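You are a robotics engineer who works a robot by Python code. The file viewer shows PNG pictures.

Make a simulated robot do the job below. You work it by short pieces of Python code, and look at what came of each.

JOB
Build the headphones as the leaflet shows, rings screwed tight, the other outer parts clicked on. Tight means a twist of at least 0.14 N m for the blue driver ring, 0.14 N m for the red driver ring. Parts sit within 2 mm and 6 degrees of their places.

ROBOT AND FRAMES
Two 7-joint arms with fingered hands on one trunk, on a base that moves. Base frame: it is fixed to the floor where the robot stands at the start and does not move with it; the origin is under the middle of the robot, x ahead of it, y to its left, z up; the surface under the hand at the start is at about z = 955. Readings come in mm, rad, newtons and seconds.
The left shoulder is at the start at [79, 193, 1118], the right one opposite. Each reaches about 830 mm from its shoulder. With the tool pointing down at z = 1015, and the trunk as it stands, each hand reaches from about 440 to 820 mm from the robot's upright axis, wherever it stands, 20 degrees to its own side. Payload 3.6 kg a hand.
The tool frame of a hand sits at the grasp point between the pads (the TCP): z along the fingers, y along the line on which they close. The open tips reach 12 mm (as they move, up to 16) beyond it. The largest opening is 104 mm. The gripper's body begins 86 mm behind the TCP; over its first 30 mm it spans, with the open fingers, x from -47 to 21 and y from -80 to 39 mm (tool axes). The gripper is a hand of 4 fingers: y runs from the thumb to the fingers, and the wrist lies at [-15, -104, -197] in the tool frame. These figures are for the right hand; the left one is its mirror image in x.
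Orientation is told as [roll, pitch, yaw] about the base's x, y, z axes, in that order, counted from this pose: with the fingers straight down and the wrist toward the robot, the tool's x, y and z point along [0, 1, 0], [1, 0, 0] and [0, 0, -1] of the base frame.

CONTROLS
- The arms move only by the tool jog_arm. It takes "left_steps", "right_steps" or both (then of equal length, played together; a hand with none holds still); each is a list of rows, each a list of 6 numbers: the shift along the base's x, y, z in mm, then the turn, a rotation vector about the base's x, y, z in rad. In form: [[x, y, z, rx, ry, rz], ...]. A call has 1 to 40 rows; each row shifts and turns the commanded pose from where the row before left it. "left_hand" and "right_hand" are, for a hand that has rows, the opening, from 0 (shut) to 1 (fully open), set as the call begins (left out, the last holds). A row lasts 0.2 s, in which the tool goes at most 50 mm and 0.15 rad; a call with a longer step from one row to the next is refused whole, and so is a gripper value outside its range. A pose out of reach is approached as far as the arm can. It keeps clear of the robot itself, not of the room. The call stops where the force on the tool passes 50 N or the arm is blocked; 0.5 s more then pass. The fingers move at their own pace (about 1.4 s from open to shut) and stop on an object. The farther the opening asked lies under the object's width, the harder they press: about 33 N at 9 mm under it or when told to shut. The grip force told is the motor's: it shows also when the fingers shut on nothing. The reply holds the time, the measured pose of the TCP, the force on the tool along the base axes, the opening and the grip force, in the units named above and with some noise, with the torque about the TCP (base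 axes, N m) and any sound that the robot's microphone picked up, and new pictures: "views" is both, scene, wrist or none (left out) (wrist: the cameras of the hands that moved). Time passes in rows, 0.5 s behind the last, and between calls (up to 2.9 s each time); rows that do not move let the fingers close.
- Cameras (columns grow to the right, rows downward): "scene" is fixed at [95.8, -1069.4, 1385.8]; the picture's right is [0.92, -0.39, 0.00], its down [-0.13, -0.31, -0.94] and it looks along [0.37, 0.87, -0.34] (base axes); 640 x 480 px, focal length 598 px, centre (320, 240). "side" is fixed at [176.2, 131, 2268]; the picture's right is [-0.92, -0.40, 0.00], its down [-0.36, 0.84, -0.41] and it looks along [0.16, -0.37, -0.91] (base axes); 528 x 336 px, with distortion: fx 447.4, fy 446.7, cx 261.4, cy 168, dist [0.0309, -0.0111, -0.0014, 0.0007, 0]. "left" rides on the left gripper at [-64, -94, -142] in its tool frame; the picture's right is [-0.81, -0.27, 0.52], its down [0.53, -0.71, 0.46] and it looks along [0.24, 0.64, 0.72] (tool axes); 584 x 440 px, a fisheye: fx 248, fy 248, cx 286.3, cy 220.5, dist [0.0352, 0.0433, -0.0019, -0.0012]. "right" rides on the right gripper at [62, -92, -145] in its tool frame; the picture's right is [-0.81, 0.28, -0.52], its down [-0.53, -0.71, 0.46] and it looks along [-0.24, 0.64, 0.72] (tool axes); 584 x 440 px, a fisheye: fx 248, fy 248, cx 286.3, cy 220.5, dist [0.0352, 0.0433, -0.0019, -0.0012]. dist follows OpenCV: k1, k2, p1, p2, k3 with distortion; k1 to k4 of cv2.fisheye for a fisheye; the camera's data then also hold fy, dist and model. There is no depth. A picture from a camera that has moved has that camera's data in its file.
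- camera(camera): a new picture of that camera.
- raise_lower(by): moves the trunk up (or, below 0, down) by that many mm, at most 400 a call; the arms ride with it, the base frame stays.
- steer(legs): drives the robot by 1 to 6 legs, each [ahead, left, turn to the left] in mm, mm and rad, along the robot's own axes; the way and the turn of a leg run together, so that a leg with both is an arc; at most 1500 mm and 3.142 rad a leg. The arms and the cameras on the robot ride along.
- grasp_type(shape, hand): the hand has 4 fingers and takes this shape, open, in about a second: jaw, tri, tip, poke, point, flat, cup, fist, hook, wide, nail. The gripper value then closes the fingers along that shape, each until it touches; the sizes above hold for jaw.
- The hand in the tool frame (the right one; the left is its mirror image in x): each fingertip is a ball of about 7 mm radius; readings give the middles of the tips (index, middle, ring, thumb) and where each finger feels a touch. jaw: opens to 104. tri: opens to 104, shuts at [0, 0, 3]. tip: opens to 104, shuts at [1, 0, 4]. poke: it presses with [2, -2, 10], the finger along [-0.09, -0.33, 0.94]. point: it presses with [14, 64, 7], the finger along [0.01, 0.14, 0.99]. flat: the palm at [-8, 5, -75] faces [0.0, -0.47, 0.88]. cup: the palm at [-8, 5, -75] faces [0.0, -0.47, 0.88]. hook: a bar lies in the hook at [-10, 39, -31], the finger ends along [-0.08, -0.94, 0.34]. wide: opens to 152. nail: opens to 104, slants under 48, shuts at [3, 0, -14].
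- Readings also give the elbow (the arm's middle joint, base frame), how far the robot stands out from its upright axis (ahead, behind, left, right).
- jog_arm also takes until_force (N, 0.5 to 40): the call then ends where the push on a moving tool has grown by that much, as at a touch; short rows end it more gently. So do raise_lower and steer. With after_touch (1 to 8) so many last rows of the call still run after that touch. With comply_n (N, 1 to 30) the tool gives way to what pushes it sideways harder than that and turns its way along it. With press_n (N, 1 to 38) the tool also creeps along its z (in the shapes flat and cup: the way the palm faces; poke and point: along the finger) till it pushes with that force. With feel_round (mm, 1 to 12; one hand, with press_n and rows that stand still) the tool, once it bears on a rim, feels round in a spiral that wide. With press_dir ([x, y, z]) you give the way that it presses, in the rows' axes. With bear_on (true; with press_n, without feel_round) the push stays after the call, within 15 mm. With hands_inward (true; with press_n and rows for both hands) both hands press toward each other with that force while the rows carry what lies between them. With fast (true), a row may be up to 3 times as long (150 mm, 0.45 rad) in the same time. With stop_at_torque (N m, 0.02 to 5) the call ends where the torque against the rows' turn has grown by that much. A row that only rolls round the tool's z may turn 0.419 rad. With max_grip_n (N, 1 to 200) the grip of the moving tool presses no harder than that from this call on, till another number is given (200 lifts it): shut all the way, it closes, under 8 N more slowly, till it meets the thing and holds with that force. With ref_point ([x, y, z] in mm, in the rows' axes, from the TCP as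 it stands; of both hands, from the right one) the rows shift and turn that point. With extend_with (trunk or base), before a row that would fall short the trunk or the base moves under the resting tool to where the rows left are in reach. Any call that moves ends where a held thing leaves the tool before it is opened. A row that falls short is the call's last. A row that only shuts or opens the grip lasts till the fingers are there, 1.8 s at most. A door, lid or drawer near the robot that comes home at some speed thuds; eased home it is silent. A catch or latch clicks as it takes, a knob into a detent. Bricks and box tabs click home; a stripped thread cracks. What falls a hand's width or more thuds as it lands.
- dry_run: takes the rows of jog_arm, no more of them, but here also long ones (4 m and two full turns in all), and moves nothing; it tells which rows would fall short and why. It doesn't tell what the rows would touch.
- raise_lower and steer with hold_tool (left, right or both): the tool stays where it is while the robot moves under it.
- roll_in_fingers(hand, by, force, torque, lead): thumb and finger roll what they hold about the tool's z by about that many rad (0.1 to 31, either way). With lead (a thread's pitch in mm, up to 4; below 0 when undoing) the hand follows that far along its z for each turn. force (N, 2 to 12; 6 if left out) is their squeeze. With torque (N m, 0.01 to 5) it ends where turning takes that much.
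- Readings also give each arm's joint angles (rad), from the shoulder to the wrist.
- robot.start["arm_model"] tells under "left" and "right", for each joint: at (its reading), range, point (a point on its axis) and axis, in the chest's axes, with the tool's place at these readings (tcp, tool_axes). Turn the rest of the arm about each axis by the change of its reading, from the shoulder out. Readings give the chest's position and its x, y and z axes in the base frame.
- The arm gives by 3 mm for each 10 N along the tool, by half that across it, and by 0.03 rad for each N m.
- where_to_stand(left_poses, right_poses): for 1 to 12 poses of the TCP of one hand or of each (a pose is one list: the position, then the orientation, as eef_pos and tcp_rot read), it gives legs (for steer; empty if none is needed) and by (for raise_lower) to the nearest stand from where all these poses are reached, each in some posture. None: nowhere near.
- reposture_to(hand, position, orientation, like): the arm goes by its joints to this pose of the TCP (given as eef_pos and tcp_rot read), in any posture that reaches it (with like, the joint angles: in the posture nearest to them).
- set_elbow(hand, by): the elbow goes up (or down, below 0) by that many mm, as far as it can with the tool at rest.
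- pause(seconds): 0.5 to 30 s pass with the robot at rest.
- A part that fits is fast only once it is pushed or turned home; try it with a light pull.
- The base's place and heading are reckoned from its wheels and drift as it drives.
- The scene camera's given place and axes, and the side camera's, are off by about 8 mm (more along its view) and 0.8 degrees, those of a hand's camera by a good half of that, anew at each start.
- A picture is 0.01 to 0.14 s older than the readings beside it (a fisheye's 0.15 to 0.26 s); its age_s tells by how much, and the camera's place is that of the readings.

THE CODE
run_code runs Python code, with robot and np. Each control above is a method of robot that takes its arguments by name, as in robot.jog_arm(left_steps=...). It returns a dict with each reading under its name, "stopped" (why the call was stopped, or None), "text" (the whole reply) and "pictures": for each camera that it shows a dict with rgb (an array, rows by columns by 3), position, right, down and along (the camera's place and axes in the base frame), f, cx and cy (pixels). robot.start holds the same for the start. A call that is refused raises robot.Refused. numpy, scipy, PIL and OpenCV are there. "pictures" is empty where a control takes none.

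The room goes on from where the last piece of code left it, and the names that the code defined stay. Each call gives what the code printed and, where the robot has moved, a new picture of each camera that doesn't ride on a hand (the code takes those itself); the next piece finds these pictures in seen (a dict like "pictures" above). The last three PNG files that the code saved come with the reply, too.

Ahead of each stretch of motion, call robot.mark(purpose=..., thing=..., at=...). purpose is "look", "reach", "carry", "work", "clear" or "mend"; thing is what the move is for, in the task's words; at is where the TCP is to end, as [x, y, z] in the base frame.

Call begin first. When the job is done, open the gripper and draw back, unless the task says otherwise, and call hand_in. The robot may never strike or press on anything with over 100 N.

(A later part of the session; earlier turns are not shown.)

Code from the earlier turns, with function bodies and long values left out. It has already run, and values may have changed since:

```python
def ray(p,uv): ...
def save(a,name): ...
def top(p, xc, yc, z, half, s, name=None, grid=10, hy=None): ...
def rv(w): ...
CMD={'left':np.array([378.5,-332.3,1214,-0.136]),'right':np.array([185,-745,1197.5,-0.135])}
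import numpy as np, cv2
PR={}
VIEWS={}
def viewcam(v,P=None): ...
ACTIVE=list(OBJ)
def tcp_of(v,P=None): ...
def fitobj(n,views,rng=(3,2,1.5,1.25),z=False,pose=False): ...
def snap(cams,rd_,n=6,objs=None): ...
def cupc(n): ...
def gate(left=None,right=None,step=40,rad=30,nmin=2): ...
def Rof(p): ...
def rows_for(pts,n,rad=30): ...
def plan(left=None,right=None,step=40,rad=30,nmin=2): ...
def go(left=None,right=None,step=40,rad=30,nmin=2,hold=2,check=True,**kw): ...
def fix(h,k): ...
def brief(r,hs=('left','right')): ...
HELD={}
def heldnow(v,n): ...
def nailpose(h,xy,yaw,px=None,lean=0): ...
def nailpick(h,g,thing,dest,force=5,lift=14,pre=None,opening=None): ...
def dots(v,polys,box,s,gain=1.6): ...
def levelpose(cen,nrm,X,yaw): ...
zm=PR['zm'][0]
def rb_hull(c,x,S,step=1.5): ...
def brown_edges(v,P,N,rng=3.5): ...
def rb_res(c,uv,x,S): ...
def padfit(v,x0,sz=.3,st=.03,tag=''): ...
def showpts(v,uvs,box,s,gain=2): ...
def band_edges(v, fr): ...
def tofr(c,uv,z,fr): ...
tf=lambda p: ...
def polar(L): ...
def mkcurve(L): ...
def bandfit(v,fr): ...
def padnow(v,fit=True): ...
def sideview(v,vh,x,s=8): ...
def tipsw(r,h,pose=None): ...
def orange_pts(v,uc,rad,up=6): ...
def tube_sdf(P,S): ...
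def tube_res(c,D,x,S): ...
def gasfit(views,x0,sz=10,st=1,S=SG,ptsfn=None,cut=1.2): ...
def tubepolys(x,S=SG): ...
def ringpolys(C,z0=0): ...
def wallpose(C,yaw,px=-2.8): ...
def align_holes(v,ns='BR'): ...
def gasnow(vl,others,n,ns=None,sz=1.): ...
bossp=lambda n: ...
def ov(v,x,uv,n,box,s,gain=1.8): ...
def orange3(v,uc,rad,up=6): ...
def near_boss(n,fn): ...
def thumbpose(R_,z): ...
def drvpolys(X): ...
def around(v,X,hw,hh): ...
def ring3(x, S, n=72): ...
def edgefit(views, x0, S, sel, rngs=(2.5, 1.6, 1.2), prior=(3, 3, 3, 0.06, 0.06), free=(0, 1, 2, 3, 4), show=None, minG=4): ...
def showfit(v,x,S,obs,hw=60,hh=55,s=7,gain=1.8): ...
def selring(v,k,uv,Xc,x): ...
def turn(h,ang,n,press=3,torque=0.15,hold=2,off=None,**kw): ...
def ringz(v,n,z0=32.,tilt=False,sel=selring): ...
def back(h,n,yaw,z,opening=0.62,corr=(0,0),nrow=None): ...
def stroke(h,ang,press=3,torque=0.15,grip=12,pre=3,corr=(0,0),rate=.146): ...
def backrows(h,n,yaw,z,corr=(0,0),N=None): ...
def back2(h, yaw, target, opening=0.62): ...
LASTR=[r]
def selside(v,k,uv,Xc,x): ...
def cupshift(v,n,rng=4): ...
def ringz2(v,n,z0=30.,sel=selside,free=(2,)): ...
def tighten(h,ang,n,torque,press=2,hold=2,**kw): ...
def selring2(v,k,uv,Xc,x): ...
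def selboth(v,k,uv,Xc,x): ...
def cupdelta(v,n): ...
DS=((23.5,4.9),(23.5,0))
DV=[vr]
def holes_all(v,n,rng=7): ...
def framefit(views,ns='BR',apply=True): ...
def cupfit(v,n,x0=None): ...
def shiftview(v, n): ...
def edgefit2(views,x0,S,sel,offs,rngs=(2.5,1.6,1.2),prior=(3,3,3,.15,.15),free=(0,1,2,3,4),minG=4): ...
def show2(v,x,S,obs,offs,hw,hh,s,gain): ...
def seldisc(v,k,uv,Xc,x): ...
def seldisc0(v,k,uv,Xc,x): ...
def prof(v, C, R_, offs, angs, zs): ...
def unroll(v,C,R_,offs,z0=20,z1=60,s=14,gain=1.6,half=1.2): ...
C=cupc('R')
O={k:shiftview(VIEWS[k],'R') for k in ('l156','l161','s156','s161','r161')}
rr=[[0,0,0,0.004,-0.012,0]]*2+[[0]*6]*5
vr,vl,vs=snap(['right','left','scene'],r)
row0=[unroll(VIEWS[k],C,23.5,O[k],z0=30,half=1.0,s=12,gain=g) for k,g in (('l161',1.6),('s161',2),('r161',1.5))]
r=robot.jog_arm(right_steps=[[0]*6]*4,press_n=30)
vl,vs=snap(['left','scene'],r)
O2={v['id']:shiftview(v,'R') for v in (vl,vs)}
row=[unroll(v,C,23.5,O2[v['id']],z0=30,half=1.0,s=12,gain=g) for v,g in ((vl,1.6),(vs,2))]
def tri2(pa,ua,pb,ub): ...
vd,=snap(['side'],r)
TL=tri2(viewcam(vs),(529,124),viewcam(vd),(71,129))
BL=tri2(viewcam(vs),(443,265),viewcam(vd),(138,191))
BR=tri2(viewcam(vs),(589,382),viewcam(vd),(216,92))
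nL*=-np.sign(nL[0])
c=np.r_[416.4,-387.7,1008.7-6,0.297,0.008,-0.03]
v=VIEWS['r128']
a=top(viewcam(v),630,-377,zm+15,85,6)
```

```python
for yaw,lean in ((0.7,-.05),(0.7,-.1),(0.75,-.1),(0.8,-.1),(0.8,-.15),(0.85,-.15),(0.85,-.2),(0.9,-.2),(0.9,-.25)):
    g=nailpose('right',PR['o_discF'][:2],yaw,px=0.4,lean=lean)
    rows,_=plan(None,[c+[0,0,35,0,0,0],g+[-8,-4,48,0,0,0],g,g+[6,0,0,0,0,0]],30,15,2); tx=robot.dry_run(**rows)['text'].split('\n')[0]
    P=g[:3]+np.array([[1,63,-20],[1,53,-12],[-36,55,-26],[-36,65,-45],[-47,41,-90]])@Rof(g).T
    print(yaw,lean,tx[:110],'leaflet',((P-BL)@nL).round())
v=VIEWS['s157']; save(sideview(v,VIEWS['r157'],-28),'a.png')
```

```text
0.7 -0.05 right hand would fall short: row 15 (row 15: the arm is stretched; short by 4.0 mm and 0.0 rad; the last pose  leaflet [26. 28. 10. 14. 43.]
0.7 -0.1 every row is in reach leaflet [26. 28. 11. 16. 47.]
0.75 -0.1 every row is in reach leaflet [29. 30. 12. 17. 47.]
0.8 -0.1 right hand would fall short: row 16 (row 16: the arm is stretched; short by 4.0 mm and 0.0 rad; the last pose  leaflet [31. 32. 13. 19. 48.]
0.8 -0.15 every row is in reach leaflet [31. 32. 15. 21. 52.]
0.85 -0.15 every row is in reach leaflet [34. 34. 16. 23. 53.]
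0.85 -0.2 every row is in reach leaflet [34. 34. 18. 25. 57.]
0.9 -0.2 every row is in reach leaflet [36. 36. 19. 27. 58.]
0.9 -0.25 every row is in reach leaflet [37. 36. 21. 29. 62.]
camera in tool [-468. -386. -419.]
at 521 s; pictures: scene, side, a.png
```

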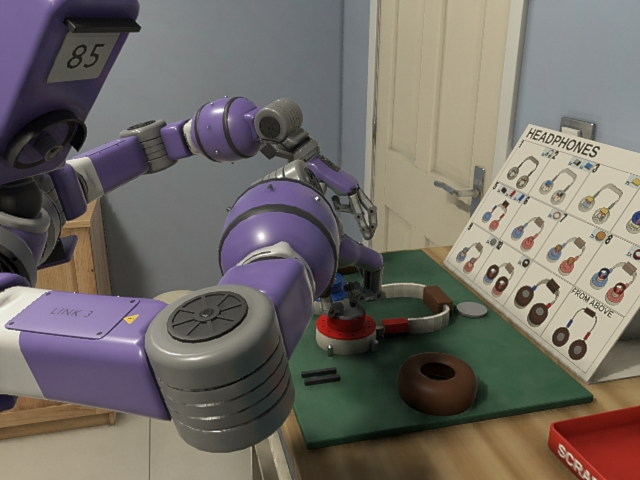

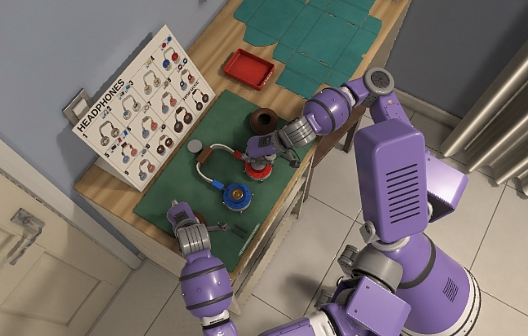

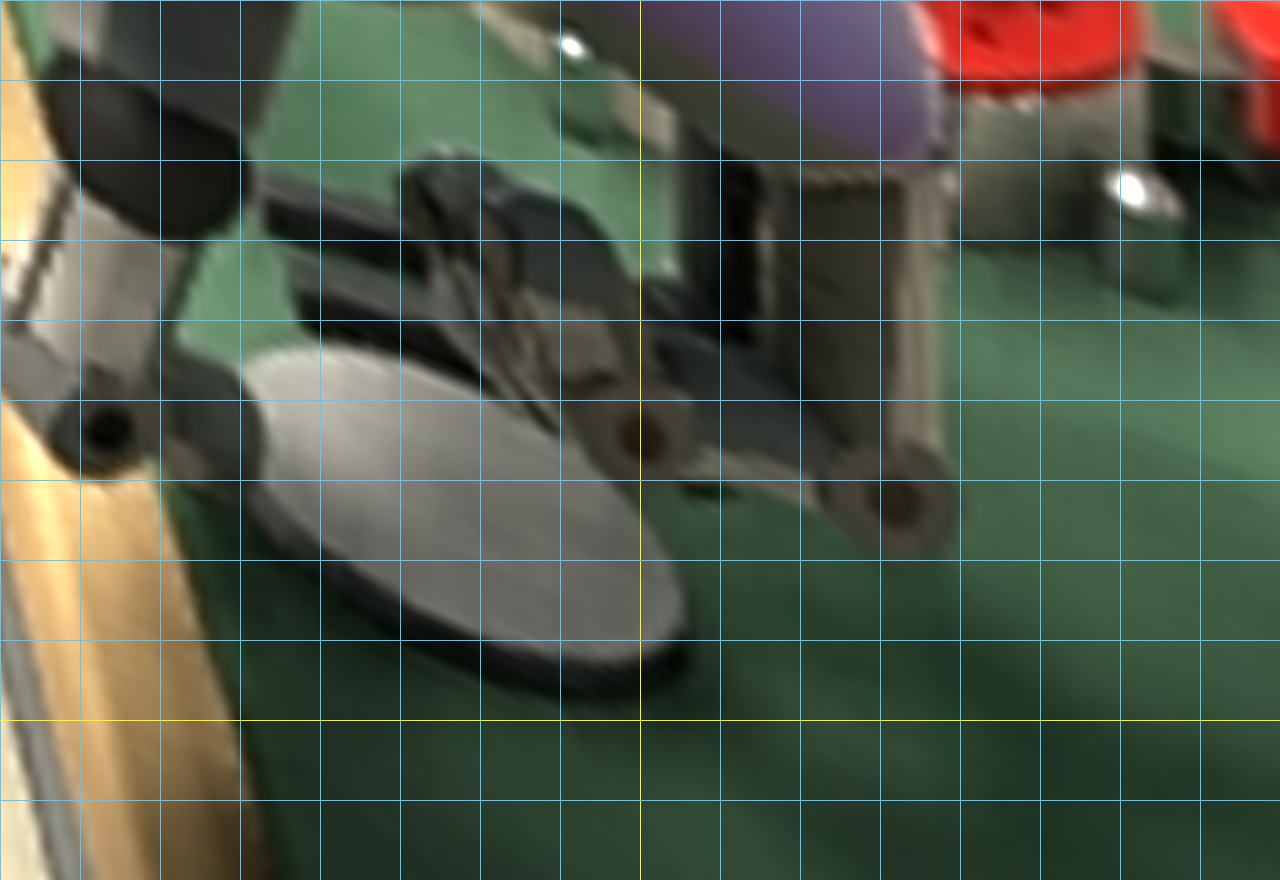

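```python
gF=nailpose('right',PR['o_discF'][:2],0.8,px=0.4,lean=-0.15); print(gF)
CMD['right']=np.r_[416.4,-387.7,1004.5,0.297,0.008,-0.025]; c=CMD['right'].copy()
robot.mark(purpose="reach",thing="second grey disc",at=[float(x) for x in gF[:3]])
r=go(right=[c+[0,0,28,0,0,0],np.r_[540,-382,zm+58,0.6,-0.09,-0.01],gF+[-4,-2,44,0,0,0]],step=36,rad=16); LASTR[0]=r
vr,vl,vs=snap(['right','left','scene'],r); fix('right',vr); print(CMD['right'],r['right_tcp_rot'])
fitobj('discF',[vr,vs])
X=np.r_[PR['o_discF'][:2],zm]
save(dots(vr,ring3(np.r_[X,0,0],DS),around(vr,X,90,80),5,1.3),'a.png')
O2={v['id']:shiftview(v,'R') for v in (vl,vs)}
def seltop(v,k,uv,Xc,x):
    cam=viewcam(v)['position']; c=Xc.mean(0); rad=(Xc-c); rad/=np.linalg.norm(rad,axis=1)[:,None]; d=cam-Xc; d[:,2]=0; d/=np.linalg.norm(d,axis=1)[:,None]; f=(rad*d).sum(1)
    return (f<0) if k==0 else np.zeros(len(f),bool)
x,obs=edgefit2([vl,vs],np.r_[cupc('R'),zm+44,0,0],DS,seltop,O2); print('disc-cup',x[:2]-cupc('R'))
save(show2(vl,x,DS,obs,O2,38,30,12,1.6),'b.png')
```

```text
[ 637.793 -377.408  960.556    0.8     -0.15     0.   ]
t 524.4 
  right [631.9, -378.1, 991.2] [-0.152, 0.0, 0.803] F [0.4, -0.18, -0.33] M [-0.02, 0.01, -0.01] w 14.7 g 0.1 tips [2.7, 15.7, -13.3] [2.8, -16.1, -14.9] touch None
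r166 tcp [ 633.69 -380.22  991.32] [-0.154  0.001  0.8  ] n 136 med 0.09 corr [ 1.9 -0.  -0.4] sd [0.31 0.15 0.29]
l166 tcp [ 516.84 -125.4  1033.56] [ 0.005 -0.027 -0.608] n 227 med 0.12 corr [0.8 1.  1.3] sd [0.12 0.12 0.17]
[ 633.694 -380.216  991.324    0.8     -0.15     0.   ] [-0.152, 0.0, 0.803]
discF [ 636.58  -376.617] z [0.] sd [0.149 0.128] n 73 med 0.35
l166 cup off [-0.09  0.13] phase -0.001 8 0.05
s166 cup off [-0.65 -0.39] phase 0.006 8 0.04
fit [ 414.238 -387.419   44.188    0.006   -0.014] n 70 med 0.09
disc-cup [0.2  0.03]
at 524 s; pictures: scene, side, a.png, b.png
```

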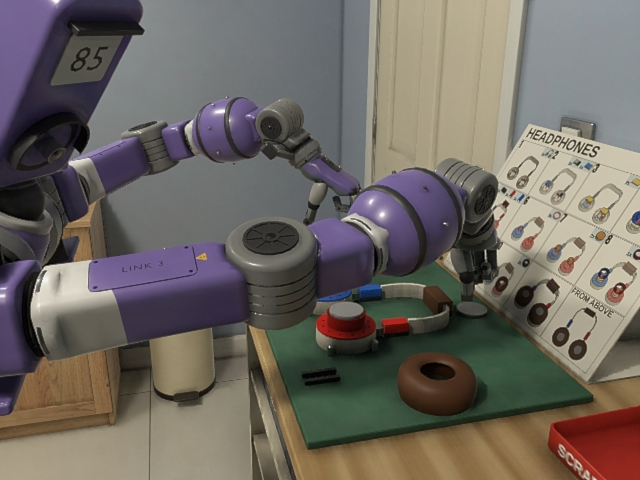

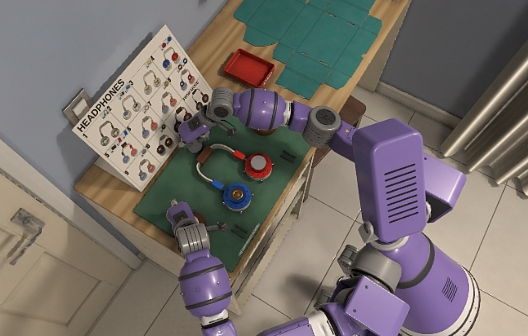

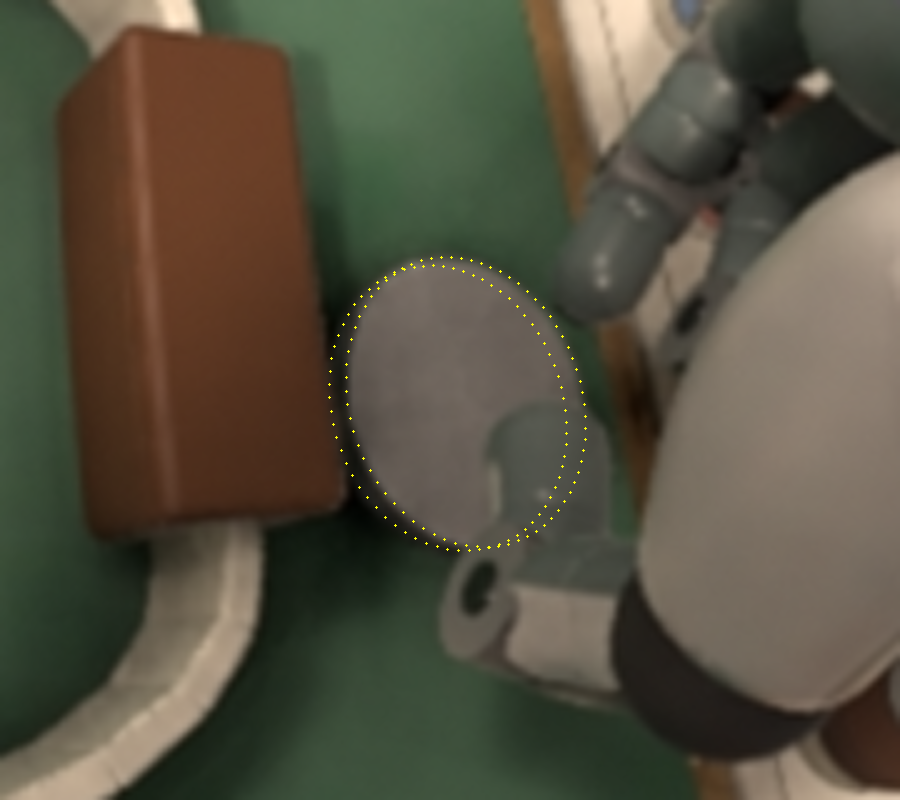

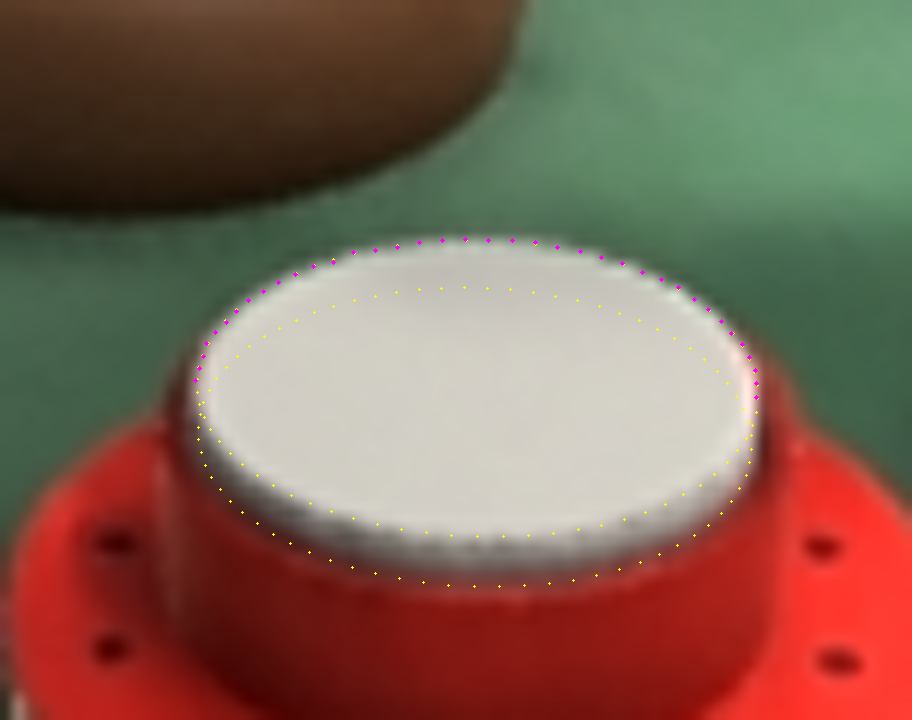

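```python
gF=nailpose('right',PR['o_discF'][:2],0.8,px=0.5,lean=-0.15); gF[:3]+=Rof(gF)@[0,0.6,0]
c=CMD['right'].copy()
rows=[list(a) for a in rows_for([c,gF+[0,0,22,0,0,0],gF+[0,0,9,0,0,0]],5,6)]+[[0]*6]*2
tx=robot.dry_run(right_steps=rows)['text'].split('\n')[0]; print(tx); assert 'every row' in tx
r=robot.jog_arm(right_steps=rows,right_hand=0.48,until_force=3); brief(r,['right']); CMD['right']=gF+[0,0,9,0,0,0]
vr,vs,vl=snap(['right','scene','left'],r); fix('right',vr); fitobj('discF',[vr])
t_,Rt=tcp_of(vr); X=np.r_[PR['o_discF'][:2],zm]; print('disc centre in tool',(Rt.T@(X-t_)).round(2),'to go',(gF-CMD['right']).round(2))
save(dots(vr,ring3(np.r_[X,0,0],DS),around(vr,X,90,80),5,1.5),'a.png')
save(dots(vs,ring3(np.r_[X,0,0],DS),around(vs,X,55,40),9,2),'b.png')
```

```text
every row is in reach
t 526.0 
  right [637.3, -377.3, 970.2] [-0.152, 0.0, 0.803] F [-0.06, 0.19, 0.1] M [0.0, -0.03, 0.03] w 49.8 g 0.1 tips [1.4, 32.3, -11.9] [1.8, -31.9, -13.7] touch None
r167 tcp [ 638.17 -376.69  970.1 ] [-0.153  0.001  0.801] n 124 med 0.07 corr [0.8 2.1 0.1] sd [0.25 0.12 0.25]
l167 tcp [ 516.86 -125.22 1033.49] [ 0.004 -0.027 -0.608] n 223 med 0.12 corr [0.9 1.2 1.3] sd [0.12 0.12 0.17]
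discF [ 636.605 -376.685] z [0.] sd [0.105 0.111] n 29 med 0.15
disc centre in tool [ 1.53 -1.08  2.58] to go [-0.07 -0.56 -9.53 -0.    0.    0.  ]
at 526 s; pictures: scene, side, a.png, b.png
```

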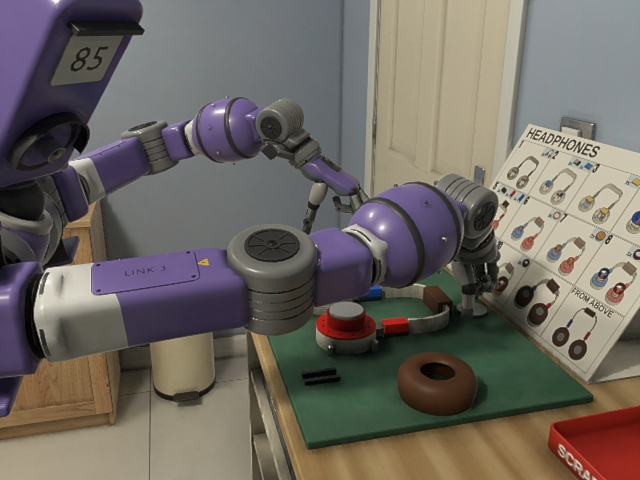

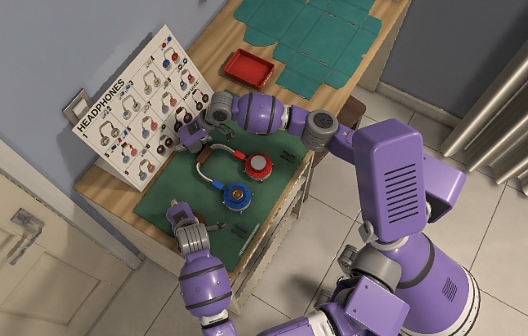

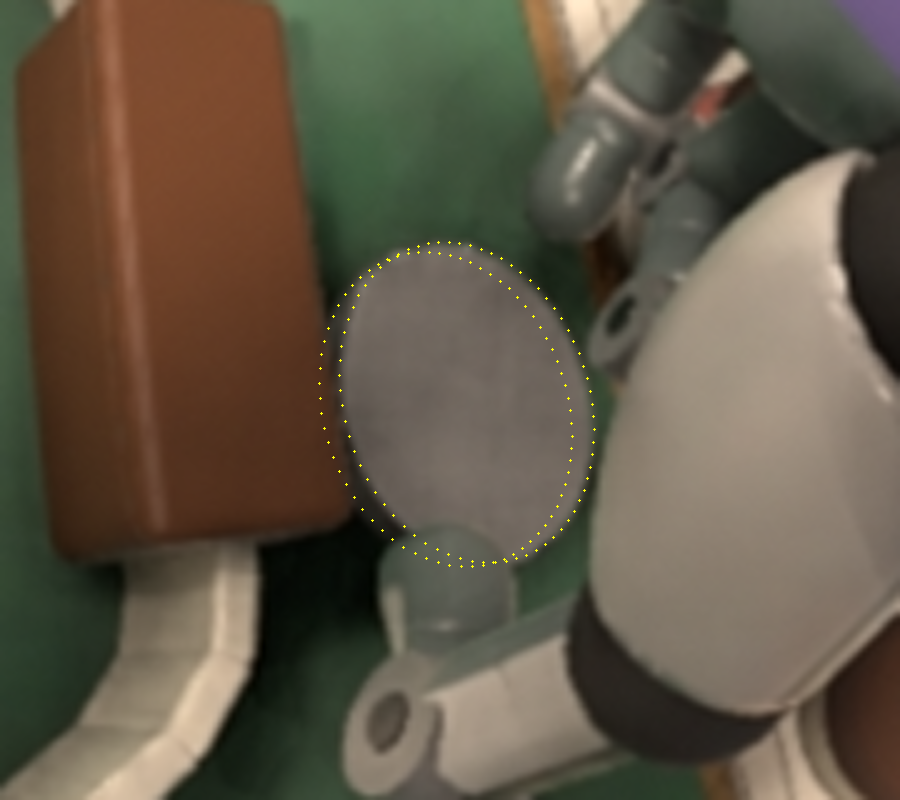

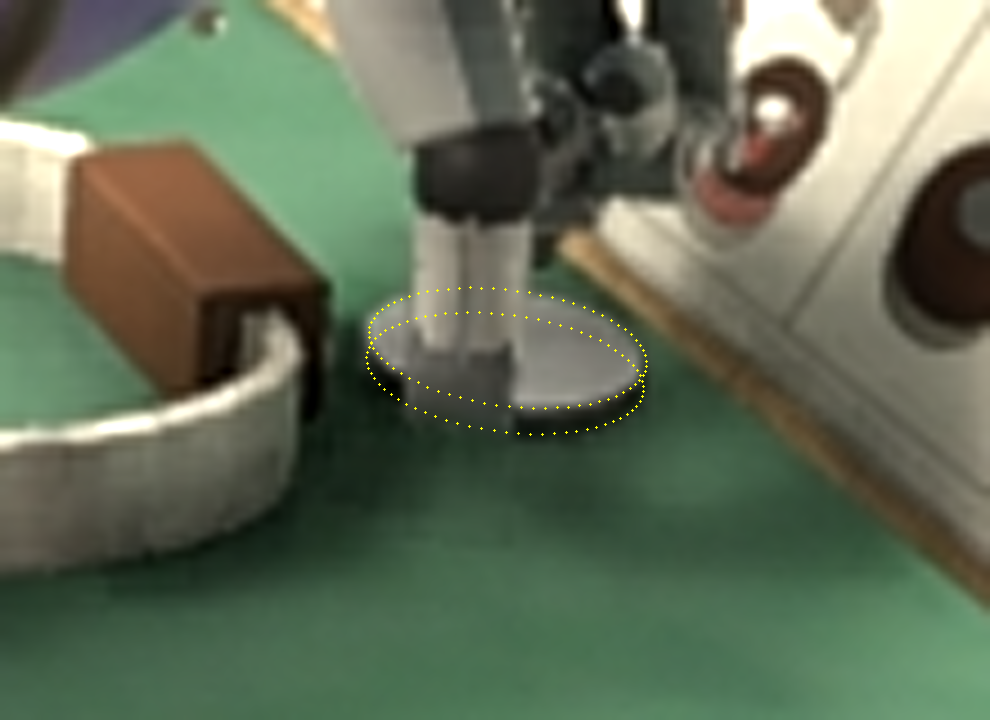

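```python
gF=nailpose('right',PR['o_discF'][:2],0.8,px=0.5,lean=-0.15); gF[:3]+=Rof(gF)@[0,0.2,0]
r,ok=nailpick('right',gF,'second grey disc',np.r_[cupc('B'),zm+38],force=5,lift=14); LASTR[0]=r
vr,vs=snap(['right','scene'],r); DV[0]=vr
t_,Rt=tcp_of(vr); X=t_+Rt@[1.1,0,-6.0]; print(ok,X-[0,0,zm])
Z={vr['id']:np.zeros(3),vs['id']:np.zeros(3)}
x,obs=edgefit2([vr,vs],np.r_[X,0,0],DS,seldisc,Z)
print('cen',(Rt.T@(x[:3]-t_)).round(2),'nrm',(Rt.T@rv(np.array([x[3],x[4],0]))[:,2]).round(3))
save(showfit(vr,x,DS,obs,s=8,gain=1.6),'a.png'); save(showfit(vs,x,DS,obs,35,25,14,2),'b.png')
```

```text
t 526.8 
  right [636.4, -378.7, 965.1] [-0.152, 0.0, 0.803] F [-0.3, 0.0, -0.1] M [-0.02, 0.01, 0.03] w 49.8 g 0.0 tips [1.4, 32.3, -11.9] [1.8, -31.9, -13.7] touch None
t 528.0 
  right [636.7, -377.9, 963.2] [-0.152, -0.004, 0.803] F [0.04, -0.07, 1.98] M [0.08, -0.1, -0.03] w 49.5 g 0.0 tips [0.7, 31.9, -14.1] [1.8, -31.9, -13.7] touch [[3.5, 28.5, -5.0], None, None, None]
t 529.5 
  right [635.7, -378.2, 960.3] [-0.153, -0.001, 0.802] F [0.62, -0.07, 2.72] M [0.06, 0.0, -0.01] w 42.6 g 5.0 tips [0.9, 28.9, -13.8] [1.1, -28.9, -14.9] touch [[2.3, 25.4, -11.2], None, None, [-0.6, -23.7, -8.7]]
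t 530.4 
  right [636.3, -378.6, 974.4] [-0.152, -0.002, 0.8] F [0.14, -0.12, -0.06] M [-0.01, 0.02, 0.0] w 42.5 g 5.2 tips [1.5, 28.0, -14.0] [2.0, -29.5, -14.7] touch [[-1.6, 24.1, -9.9], None, None, [-1.8, -22.5, -6.4]]
r168 tcp [ 635.37 -380.98  974.11] [-0.153 -0.     0.801] n 111 med 0.07 corr [-0.2  0.3  0.9] sd [0.28 0.27 0.26]
True [ 633.935 -379.585   12.555]
fit [ 633.968 -379.975   12.783   -0.124   -0.075] n 51 med 0.13
cen [ 0.77 -0.26 -6.18] nrm [-0.013  0.036 -0.999]
at 530 s; pictures: scene, side, a.png, b.png
```

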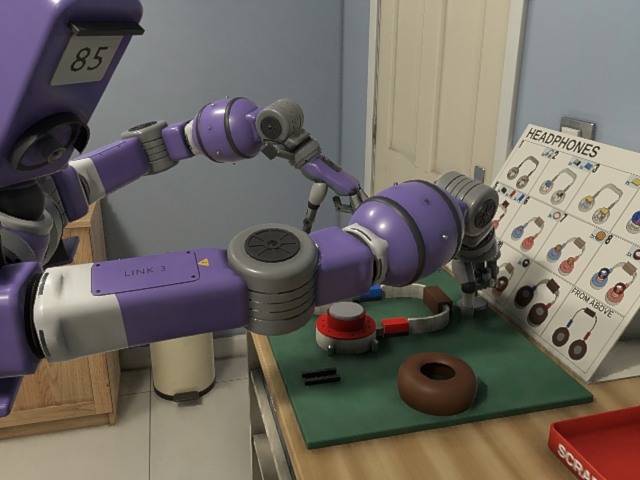

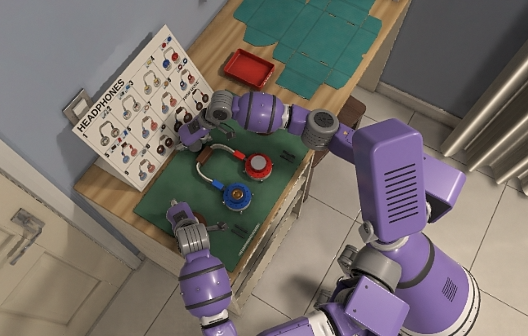

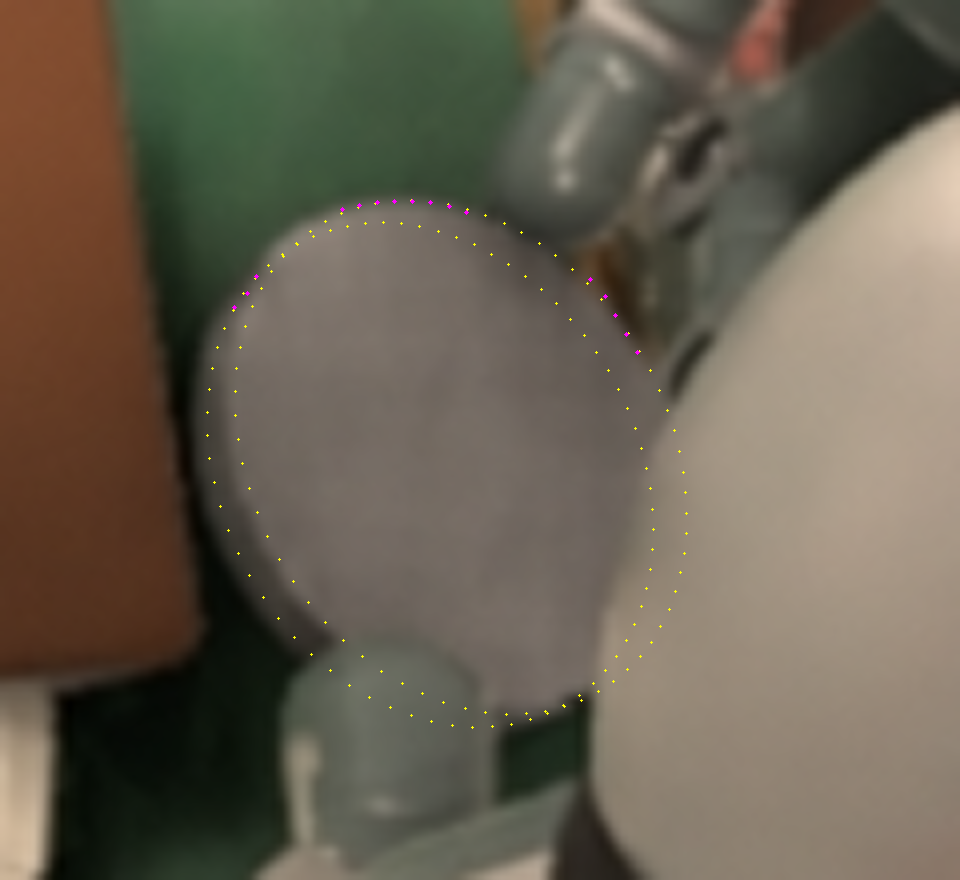

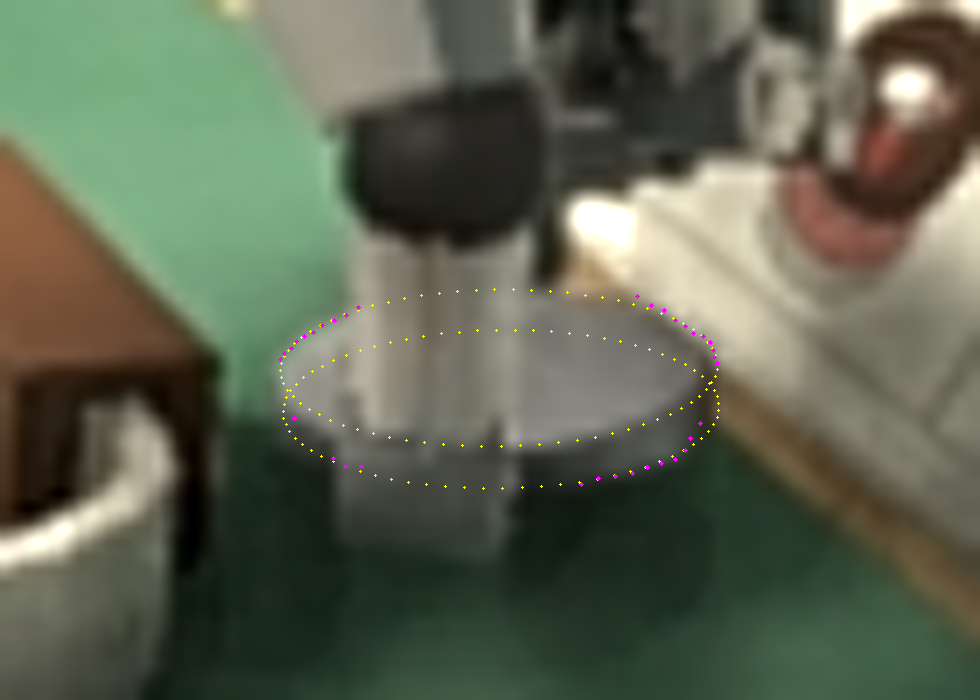

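```python
ACTIVE.remove('discF'); ACTIVE.remove('discN')
HELD['right']=dict(cen=np.array([1.4,-0.2,-6.1]),yaw=None,nrm=np.array([0.0,0.028,-1.]))
fix('right',vr); CMD['right'][4:]=[-0.152,-0.001]; c=CMD['right'].copy()
H=HELD['right']; gp=levelpose(H['cen'],H['nrm'],np.r_[cupc('B'),zm+50.5],0.35); print(gp)
robot.mark(purpose="carry",thing="second grey disc",at=[float(x) for x in gp[:3]])
r=go(right=[c+[-2,0,44,0,0.03,0],np.r_[540,-330,zm+62,0.6,-0.05,-0.02],gp+[14,-8,11,0.03,0,0],gp],step=34,rad=16); LASTR[0]=r
vr,vl,vs=snap(['right','left','scene'],r); fix('right',vr); DV[0]=vr
e,z=heldnow(vr,'B'); t_,Rt=tcp_of(vr); X=t_+Rt@H['cen']
offs={v['id']:shiftview(v,'B') for v in (vr,vl)}
x,obs=edgefit2([vr,vl],np.r_[X-offs[vr['id']],0,0],DS,seldisc,offs)
print('disc-cup',x[:2]-cupc('B'))
save(show2(vr,x,DS,obs,offs,60,55,7,1.4),'a.png'); save(show2(vl,x,DS,obs,offs,55,45,8,1.6),'b.png')
```

```text
[ 433.691 -269.939 1011.727    0.35    -0.      -0.028]
t 533.5 
  right [433.6, -266.3, 1011.5] [0.003, -0.029, 0.346] F [-0.61, 0.07, -0.06] M [0.0, -0.01, 0.0] w 42.6 g 5.1 tips [1.5, 28.0, -14.0] [2.0, -29.5, -14.7] touch [[-3.1, 23.9, -7.6], None, None, [-1.7, -23.3, -6.8]]
r169 tcp [ 434.41 -264.36 1010.24] [-0.005 -0.031  0.348] n 116 med 0.16 corr [ 0.9  2.6 -1.7] sd [0.28 0.15 0.34]
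l169 tcp [ 517.57 -125.93 1031.72] [ 0.004 -0.016 -0.61 ] n 159 med 0.24 corr [ 1.7  0.4 -0.6] sd [0.17 0.15 0.15]
part at u,w [-0.19  5.64] z 49.01 yaw None
r169 cup off [-1.77  3.78] phase -0.006 8 0.18
l169 cup off [-0.28  0.79] phase 0.001 7 0.11
fit [ 434.295 -266.731   49.365   -0.028   -0.005] n 76 med 0.2
disc-cup [1.433 2.021]
at 534 s; pictures: scene, side, a.png, b.png
```

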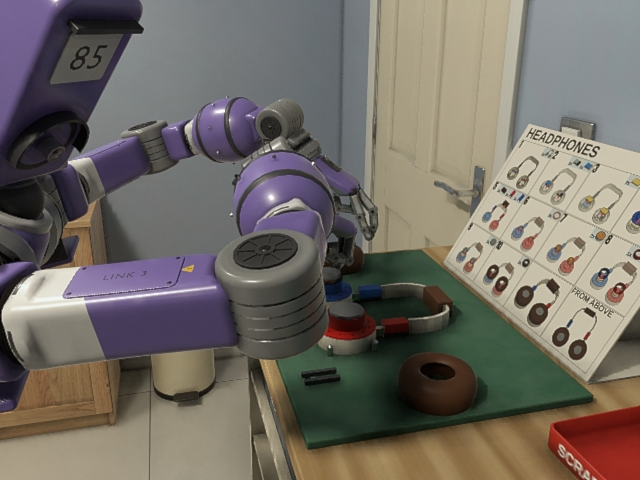

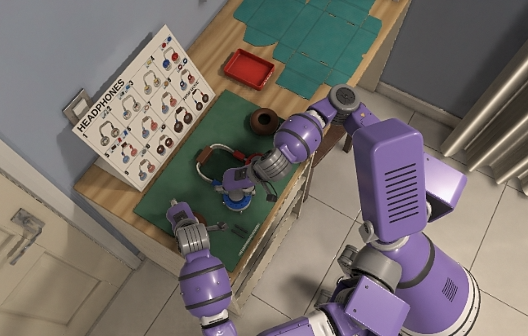

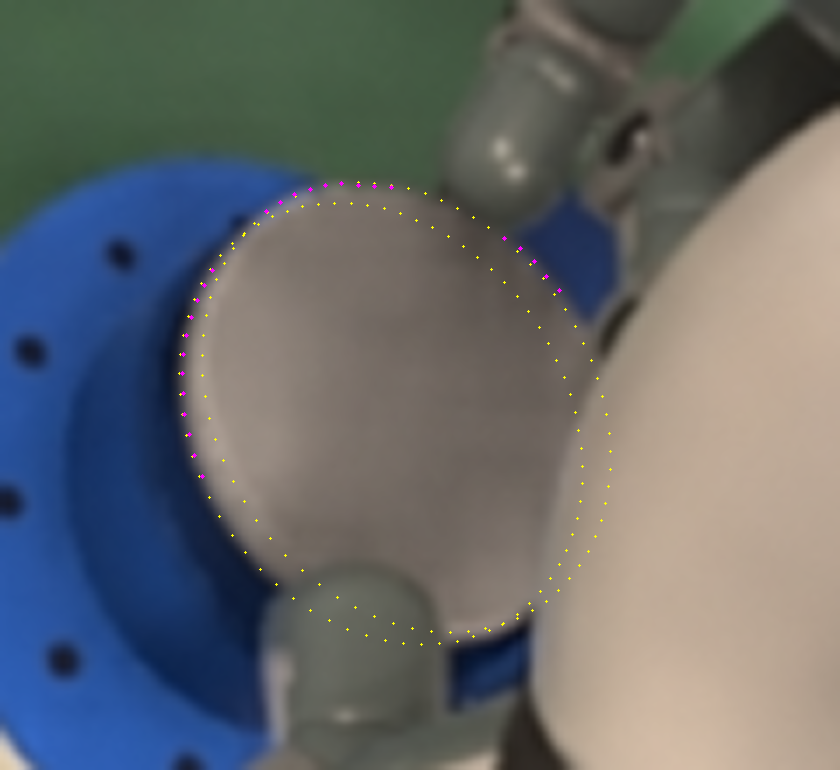

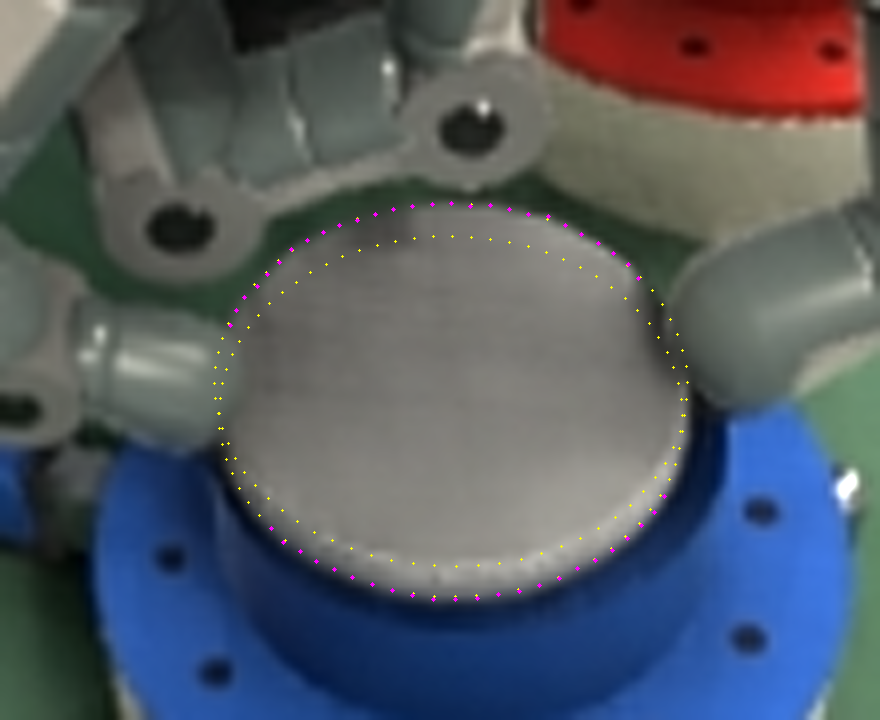

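```python
robot.mark(purpose="carry",thing="second grey disc",at=[432.3,-268.4,1006.0])
t_,Rt=tcp_of(vr); ref=Rt@HELD['right']['cen']; z0=r['right_eef_pos'][2]
rr=[[-0.7,-1.0,-0.6,0.008,0,0],[-0.7,-1.0,-0.6,0.008,0,0]]+[[0,0,-1.05,0,0,0]]*4+[[0]*6]*2
r=robot.jog_arm(right_steps=rr,ref_point=[float(a) for a in ref],until_force=3); brief(r,['right']); LASTR[0]=r
vr,vl=snap(['right','left'],r); DV[0]=vr
offs={v['id']:shiftview(v,'B') for v in (vr,vl)}
x,obs=edgefit2([vr,vl],np.r_[cupc('B'),zm+45.3,0,0],DS,seldisc,offs)
print('disc-cup',x[:2]-cupc('B'))
save(show2(vr,x,DS,obs,offs,60,55,7,1.4),'a.png'); save(show2(vl,x,DS,obs,offs,55,45,8,1.6),'b.png')
```

```text
t 535.7 stopped in row 8 (right hand): the force on the tool changed by as much as was asked; the commanded pose now lies on the row's line, as far along as the tool got
  right [433.3, -269.1, 1005.9] [0.016, -0.032, 0.348] F [-0.17, 0.04, 1.43] M [-0.01, 0.04, -0.01] w 42.7 g 5.0 tips [1.5, 28.0, -14.0] [1.6, -27.7, -14.4] touch [[-2.3, 23.9, -7.3], None, None, [-2.3, -22.8, -7.9]]
r170 tcp [ 432.82 -270.47 1005.89] [ 0.017 -0.029  0.349] n 127 med 0.07 corr [-1.1  0.1 -0.2] sd [0.18 0.18 0.36]
l170 tcp [ 517.53 -125.74 1032.01] [ 0.003 -0.017 -0.609] n 170 med 0.23 corr [ 1.7  0.5 -0.1] sd [0.17 0.15 0.16]
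r170 cup off [-0.38  0.53] phase 0.003 6 0.08
l170 cup off [-0.16  0.74] phase 0.001 8 0.12
fit [ 432.503 -269.809   44.599    0.055    0.006] n 77 med 0.18
disc-cup [-0.359 -1.058]
at 536 s; pictures: scene, side, a.png, b.png
```

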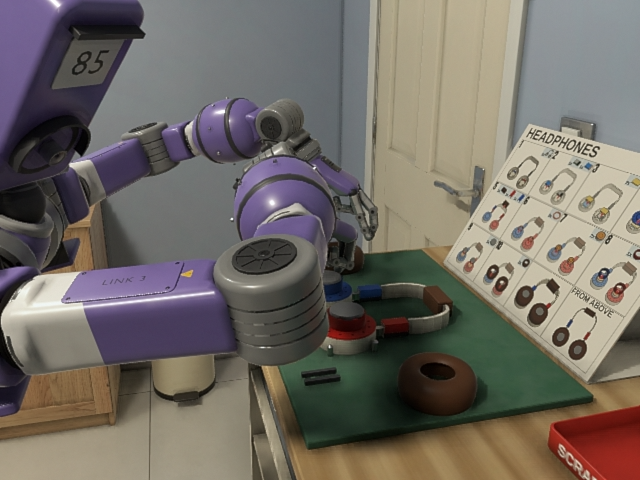

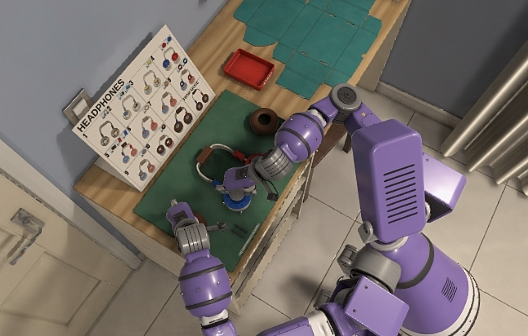

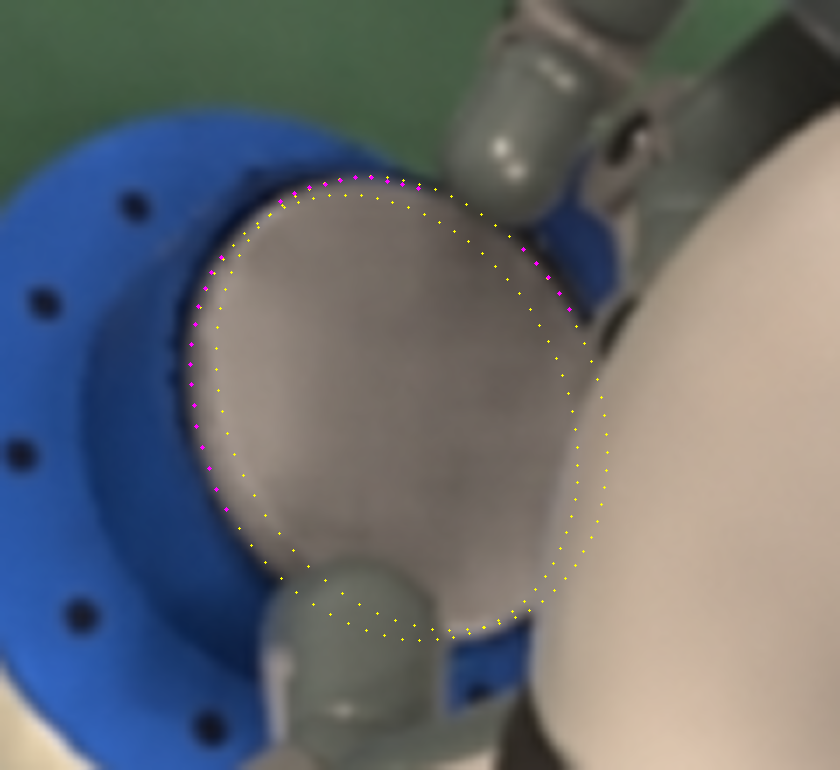

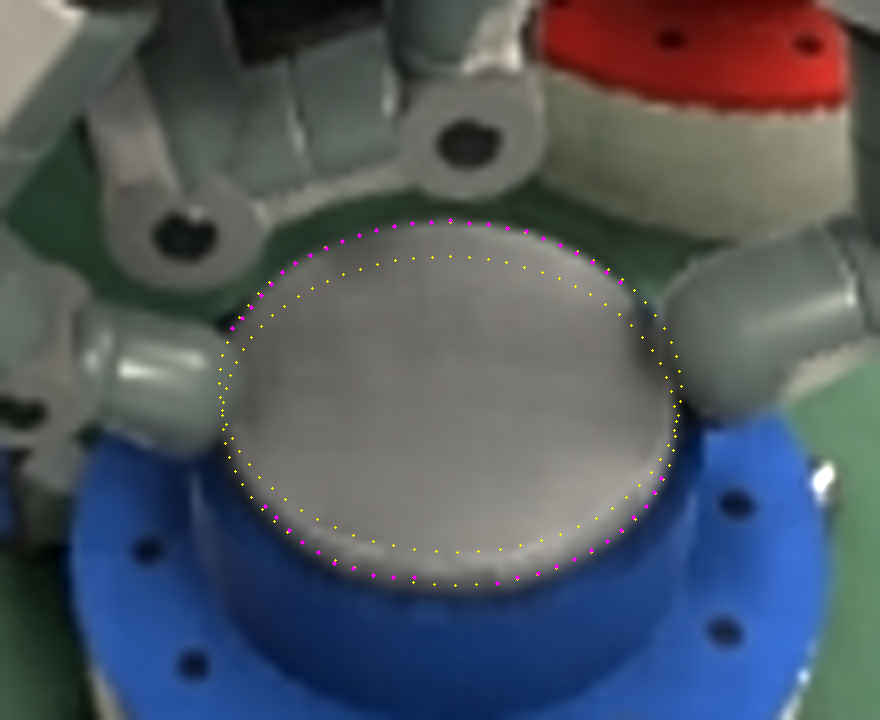

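```python
robot.mark(purpose="clear",thing="second grey disc",at=[433.0,-268.5,1017.0])
rr=[[0,0.5,0,0,0,0],[0,0,1.0,0,0,0],[0,0,1.5,0,0,0],[0,0,4,0,0,0],[0,0,4,0,0,0],[0]*6,[0]*6]
r=robot.jog_arm(right_steps=rr,right_hand=0.49,max_grip_n=10); brief(r,['right']); LASTR[0]=r
vr,vl,vs=snap(['right','left','scene'],r); DV[0]=vr; fix('right',vr)
offs={v['id']:shiftview(v,'B') for v in (vr,vl)}; offs[vs['id']]=shiftview(vs,'R')
def seltop2(v,k,uv,Xc,x):
    t_,Rt=tcp_of(DV[0]); L=(Xc-t_)@Rt
    if k: return np.zeros(len(L),bool)
    if v['cam']=='scene': return L[:,1]>-5
    return seldisc(v,0,uv,Xc,x)
x,obs=edgefit2([vr,vl,vs],np.r_[cupc('B'),zm+44.2,0,0],DS,seltop2,offs)
print('disc-cup',x[:2]-cupc('B'))
save(np.hstack([show2(vr,x,DS,obs,offs,55,50,7,1.4),show2(vl,x,DS,obs,offs,55,50,7,1.6)]),'a.png'); save(show2(vs,x,DS,obs,offs,35,25,12,2),'b.png')
C=cupc('B'); save(np.hstack([unroll(v,C,23.5,offs[v['id']],z0=30,half=1.0,s=12,gain=g) for v,g in ((vl,1.6),(vs,2),(vr,1.5))]),'c.png')
```

```text
t 538.2 
  right [433.0, -269.1, 1017.7] [0.017, -0.033, 0.348] F [-0.25, -0.1, -0.01] M [0.03, 0.0, -0.05] w 50.4 g 0.1 tips [1.5, 31.6, -12.4] [0.9, -34.6, -11.4] touch None
r171 tcp [ 432.19 -269.46 1016.8 ] [ 0.016 -0.029  0.35 ] n 131 med 0.09 corr [-1.2  0.8 -1. ] sd [0.2  0.19 0.35]
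l171 tcp [ 517.51 -125.75 1031.4 ] [ 0.004 -0.016 -0.61 ] n 163 med 0.23 corr [ 1.6  0.4 -0.7] sd [0.17 0.16 0.15]
r171 cup off [-0.14  0.36] phase 0.002 6 0.06
l171 cup off [-0.32  0.92] phase 0.002 8 0.13
s171 cup off [-0.64 -0.36] phase 0.006 6 0.04
fit [ 432.956 -268.785   44.216    0.013   -0.005] n 75 med 0.13
disc-cup [ 0.094 -0.034]
at 538 s; pictures: scene, side, a.png, b.png, c.png
```

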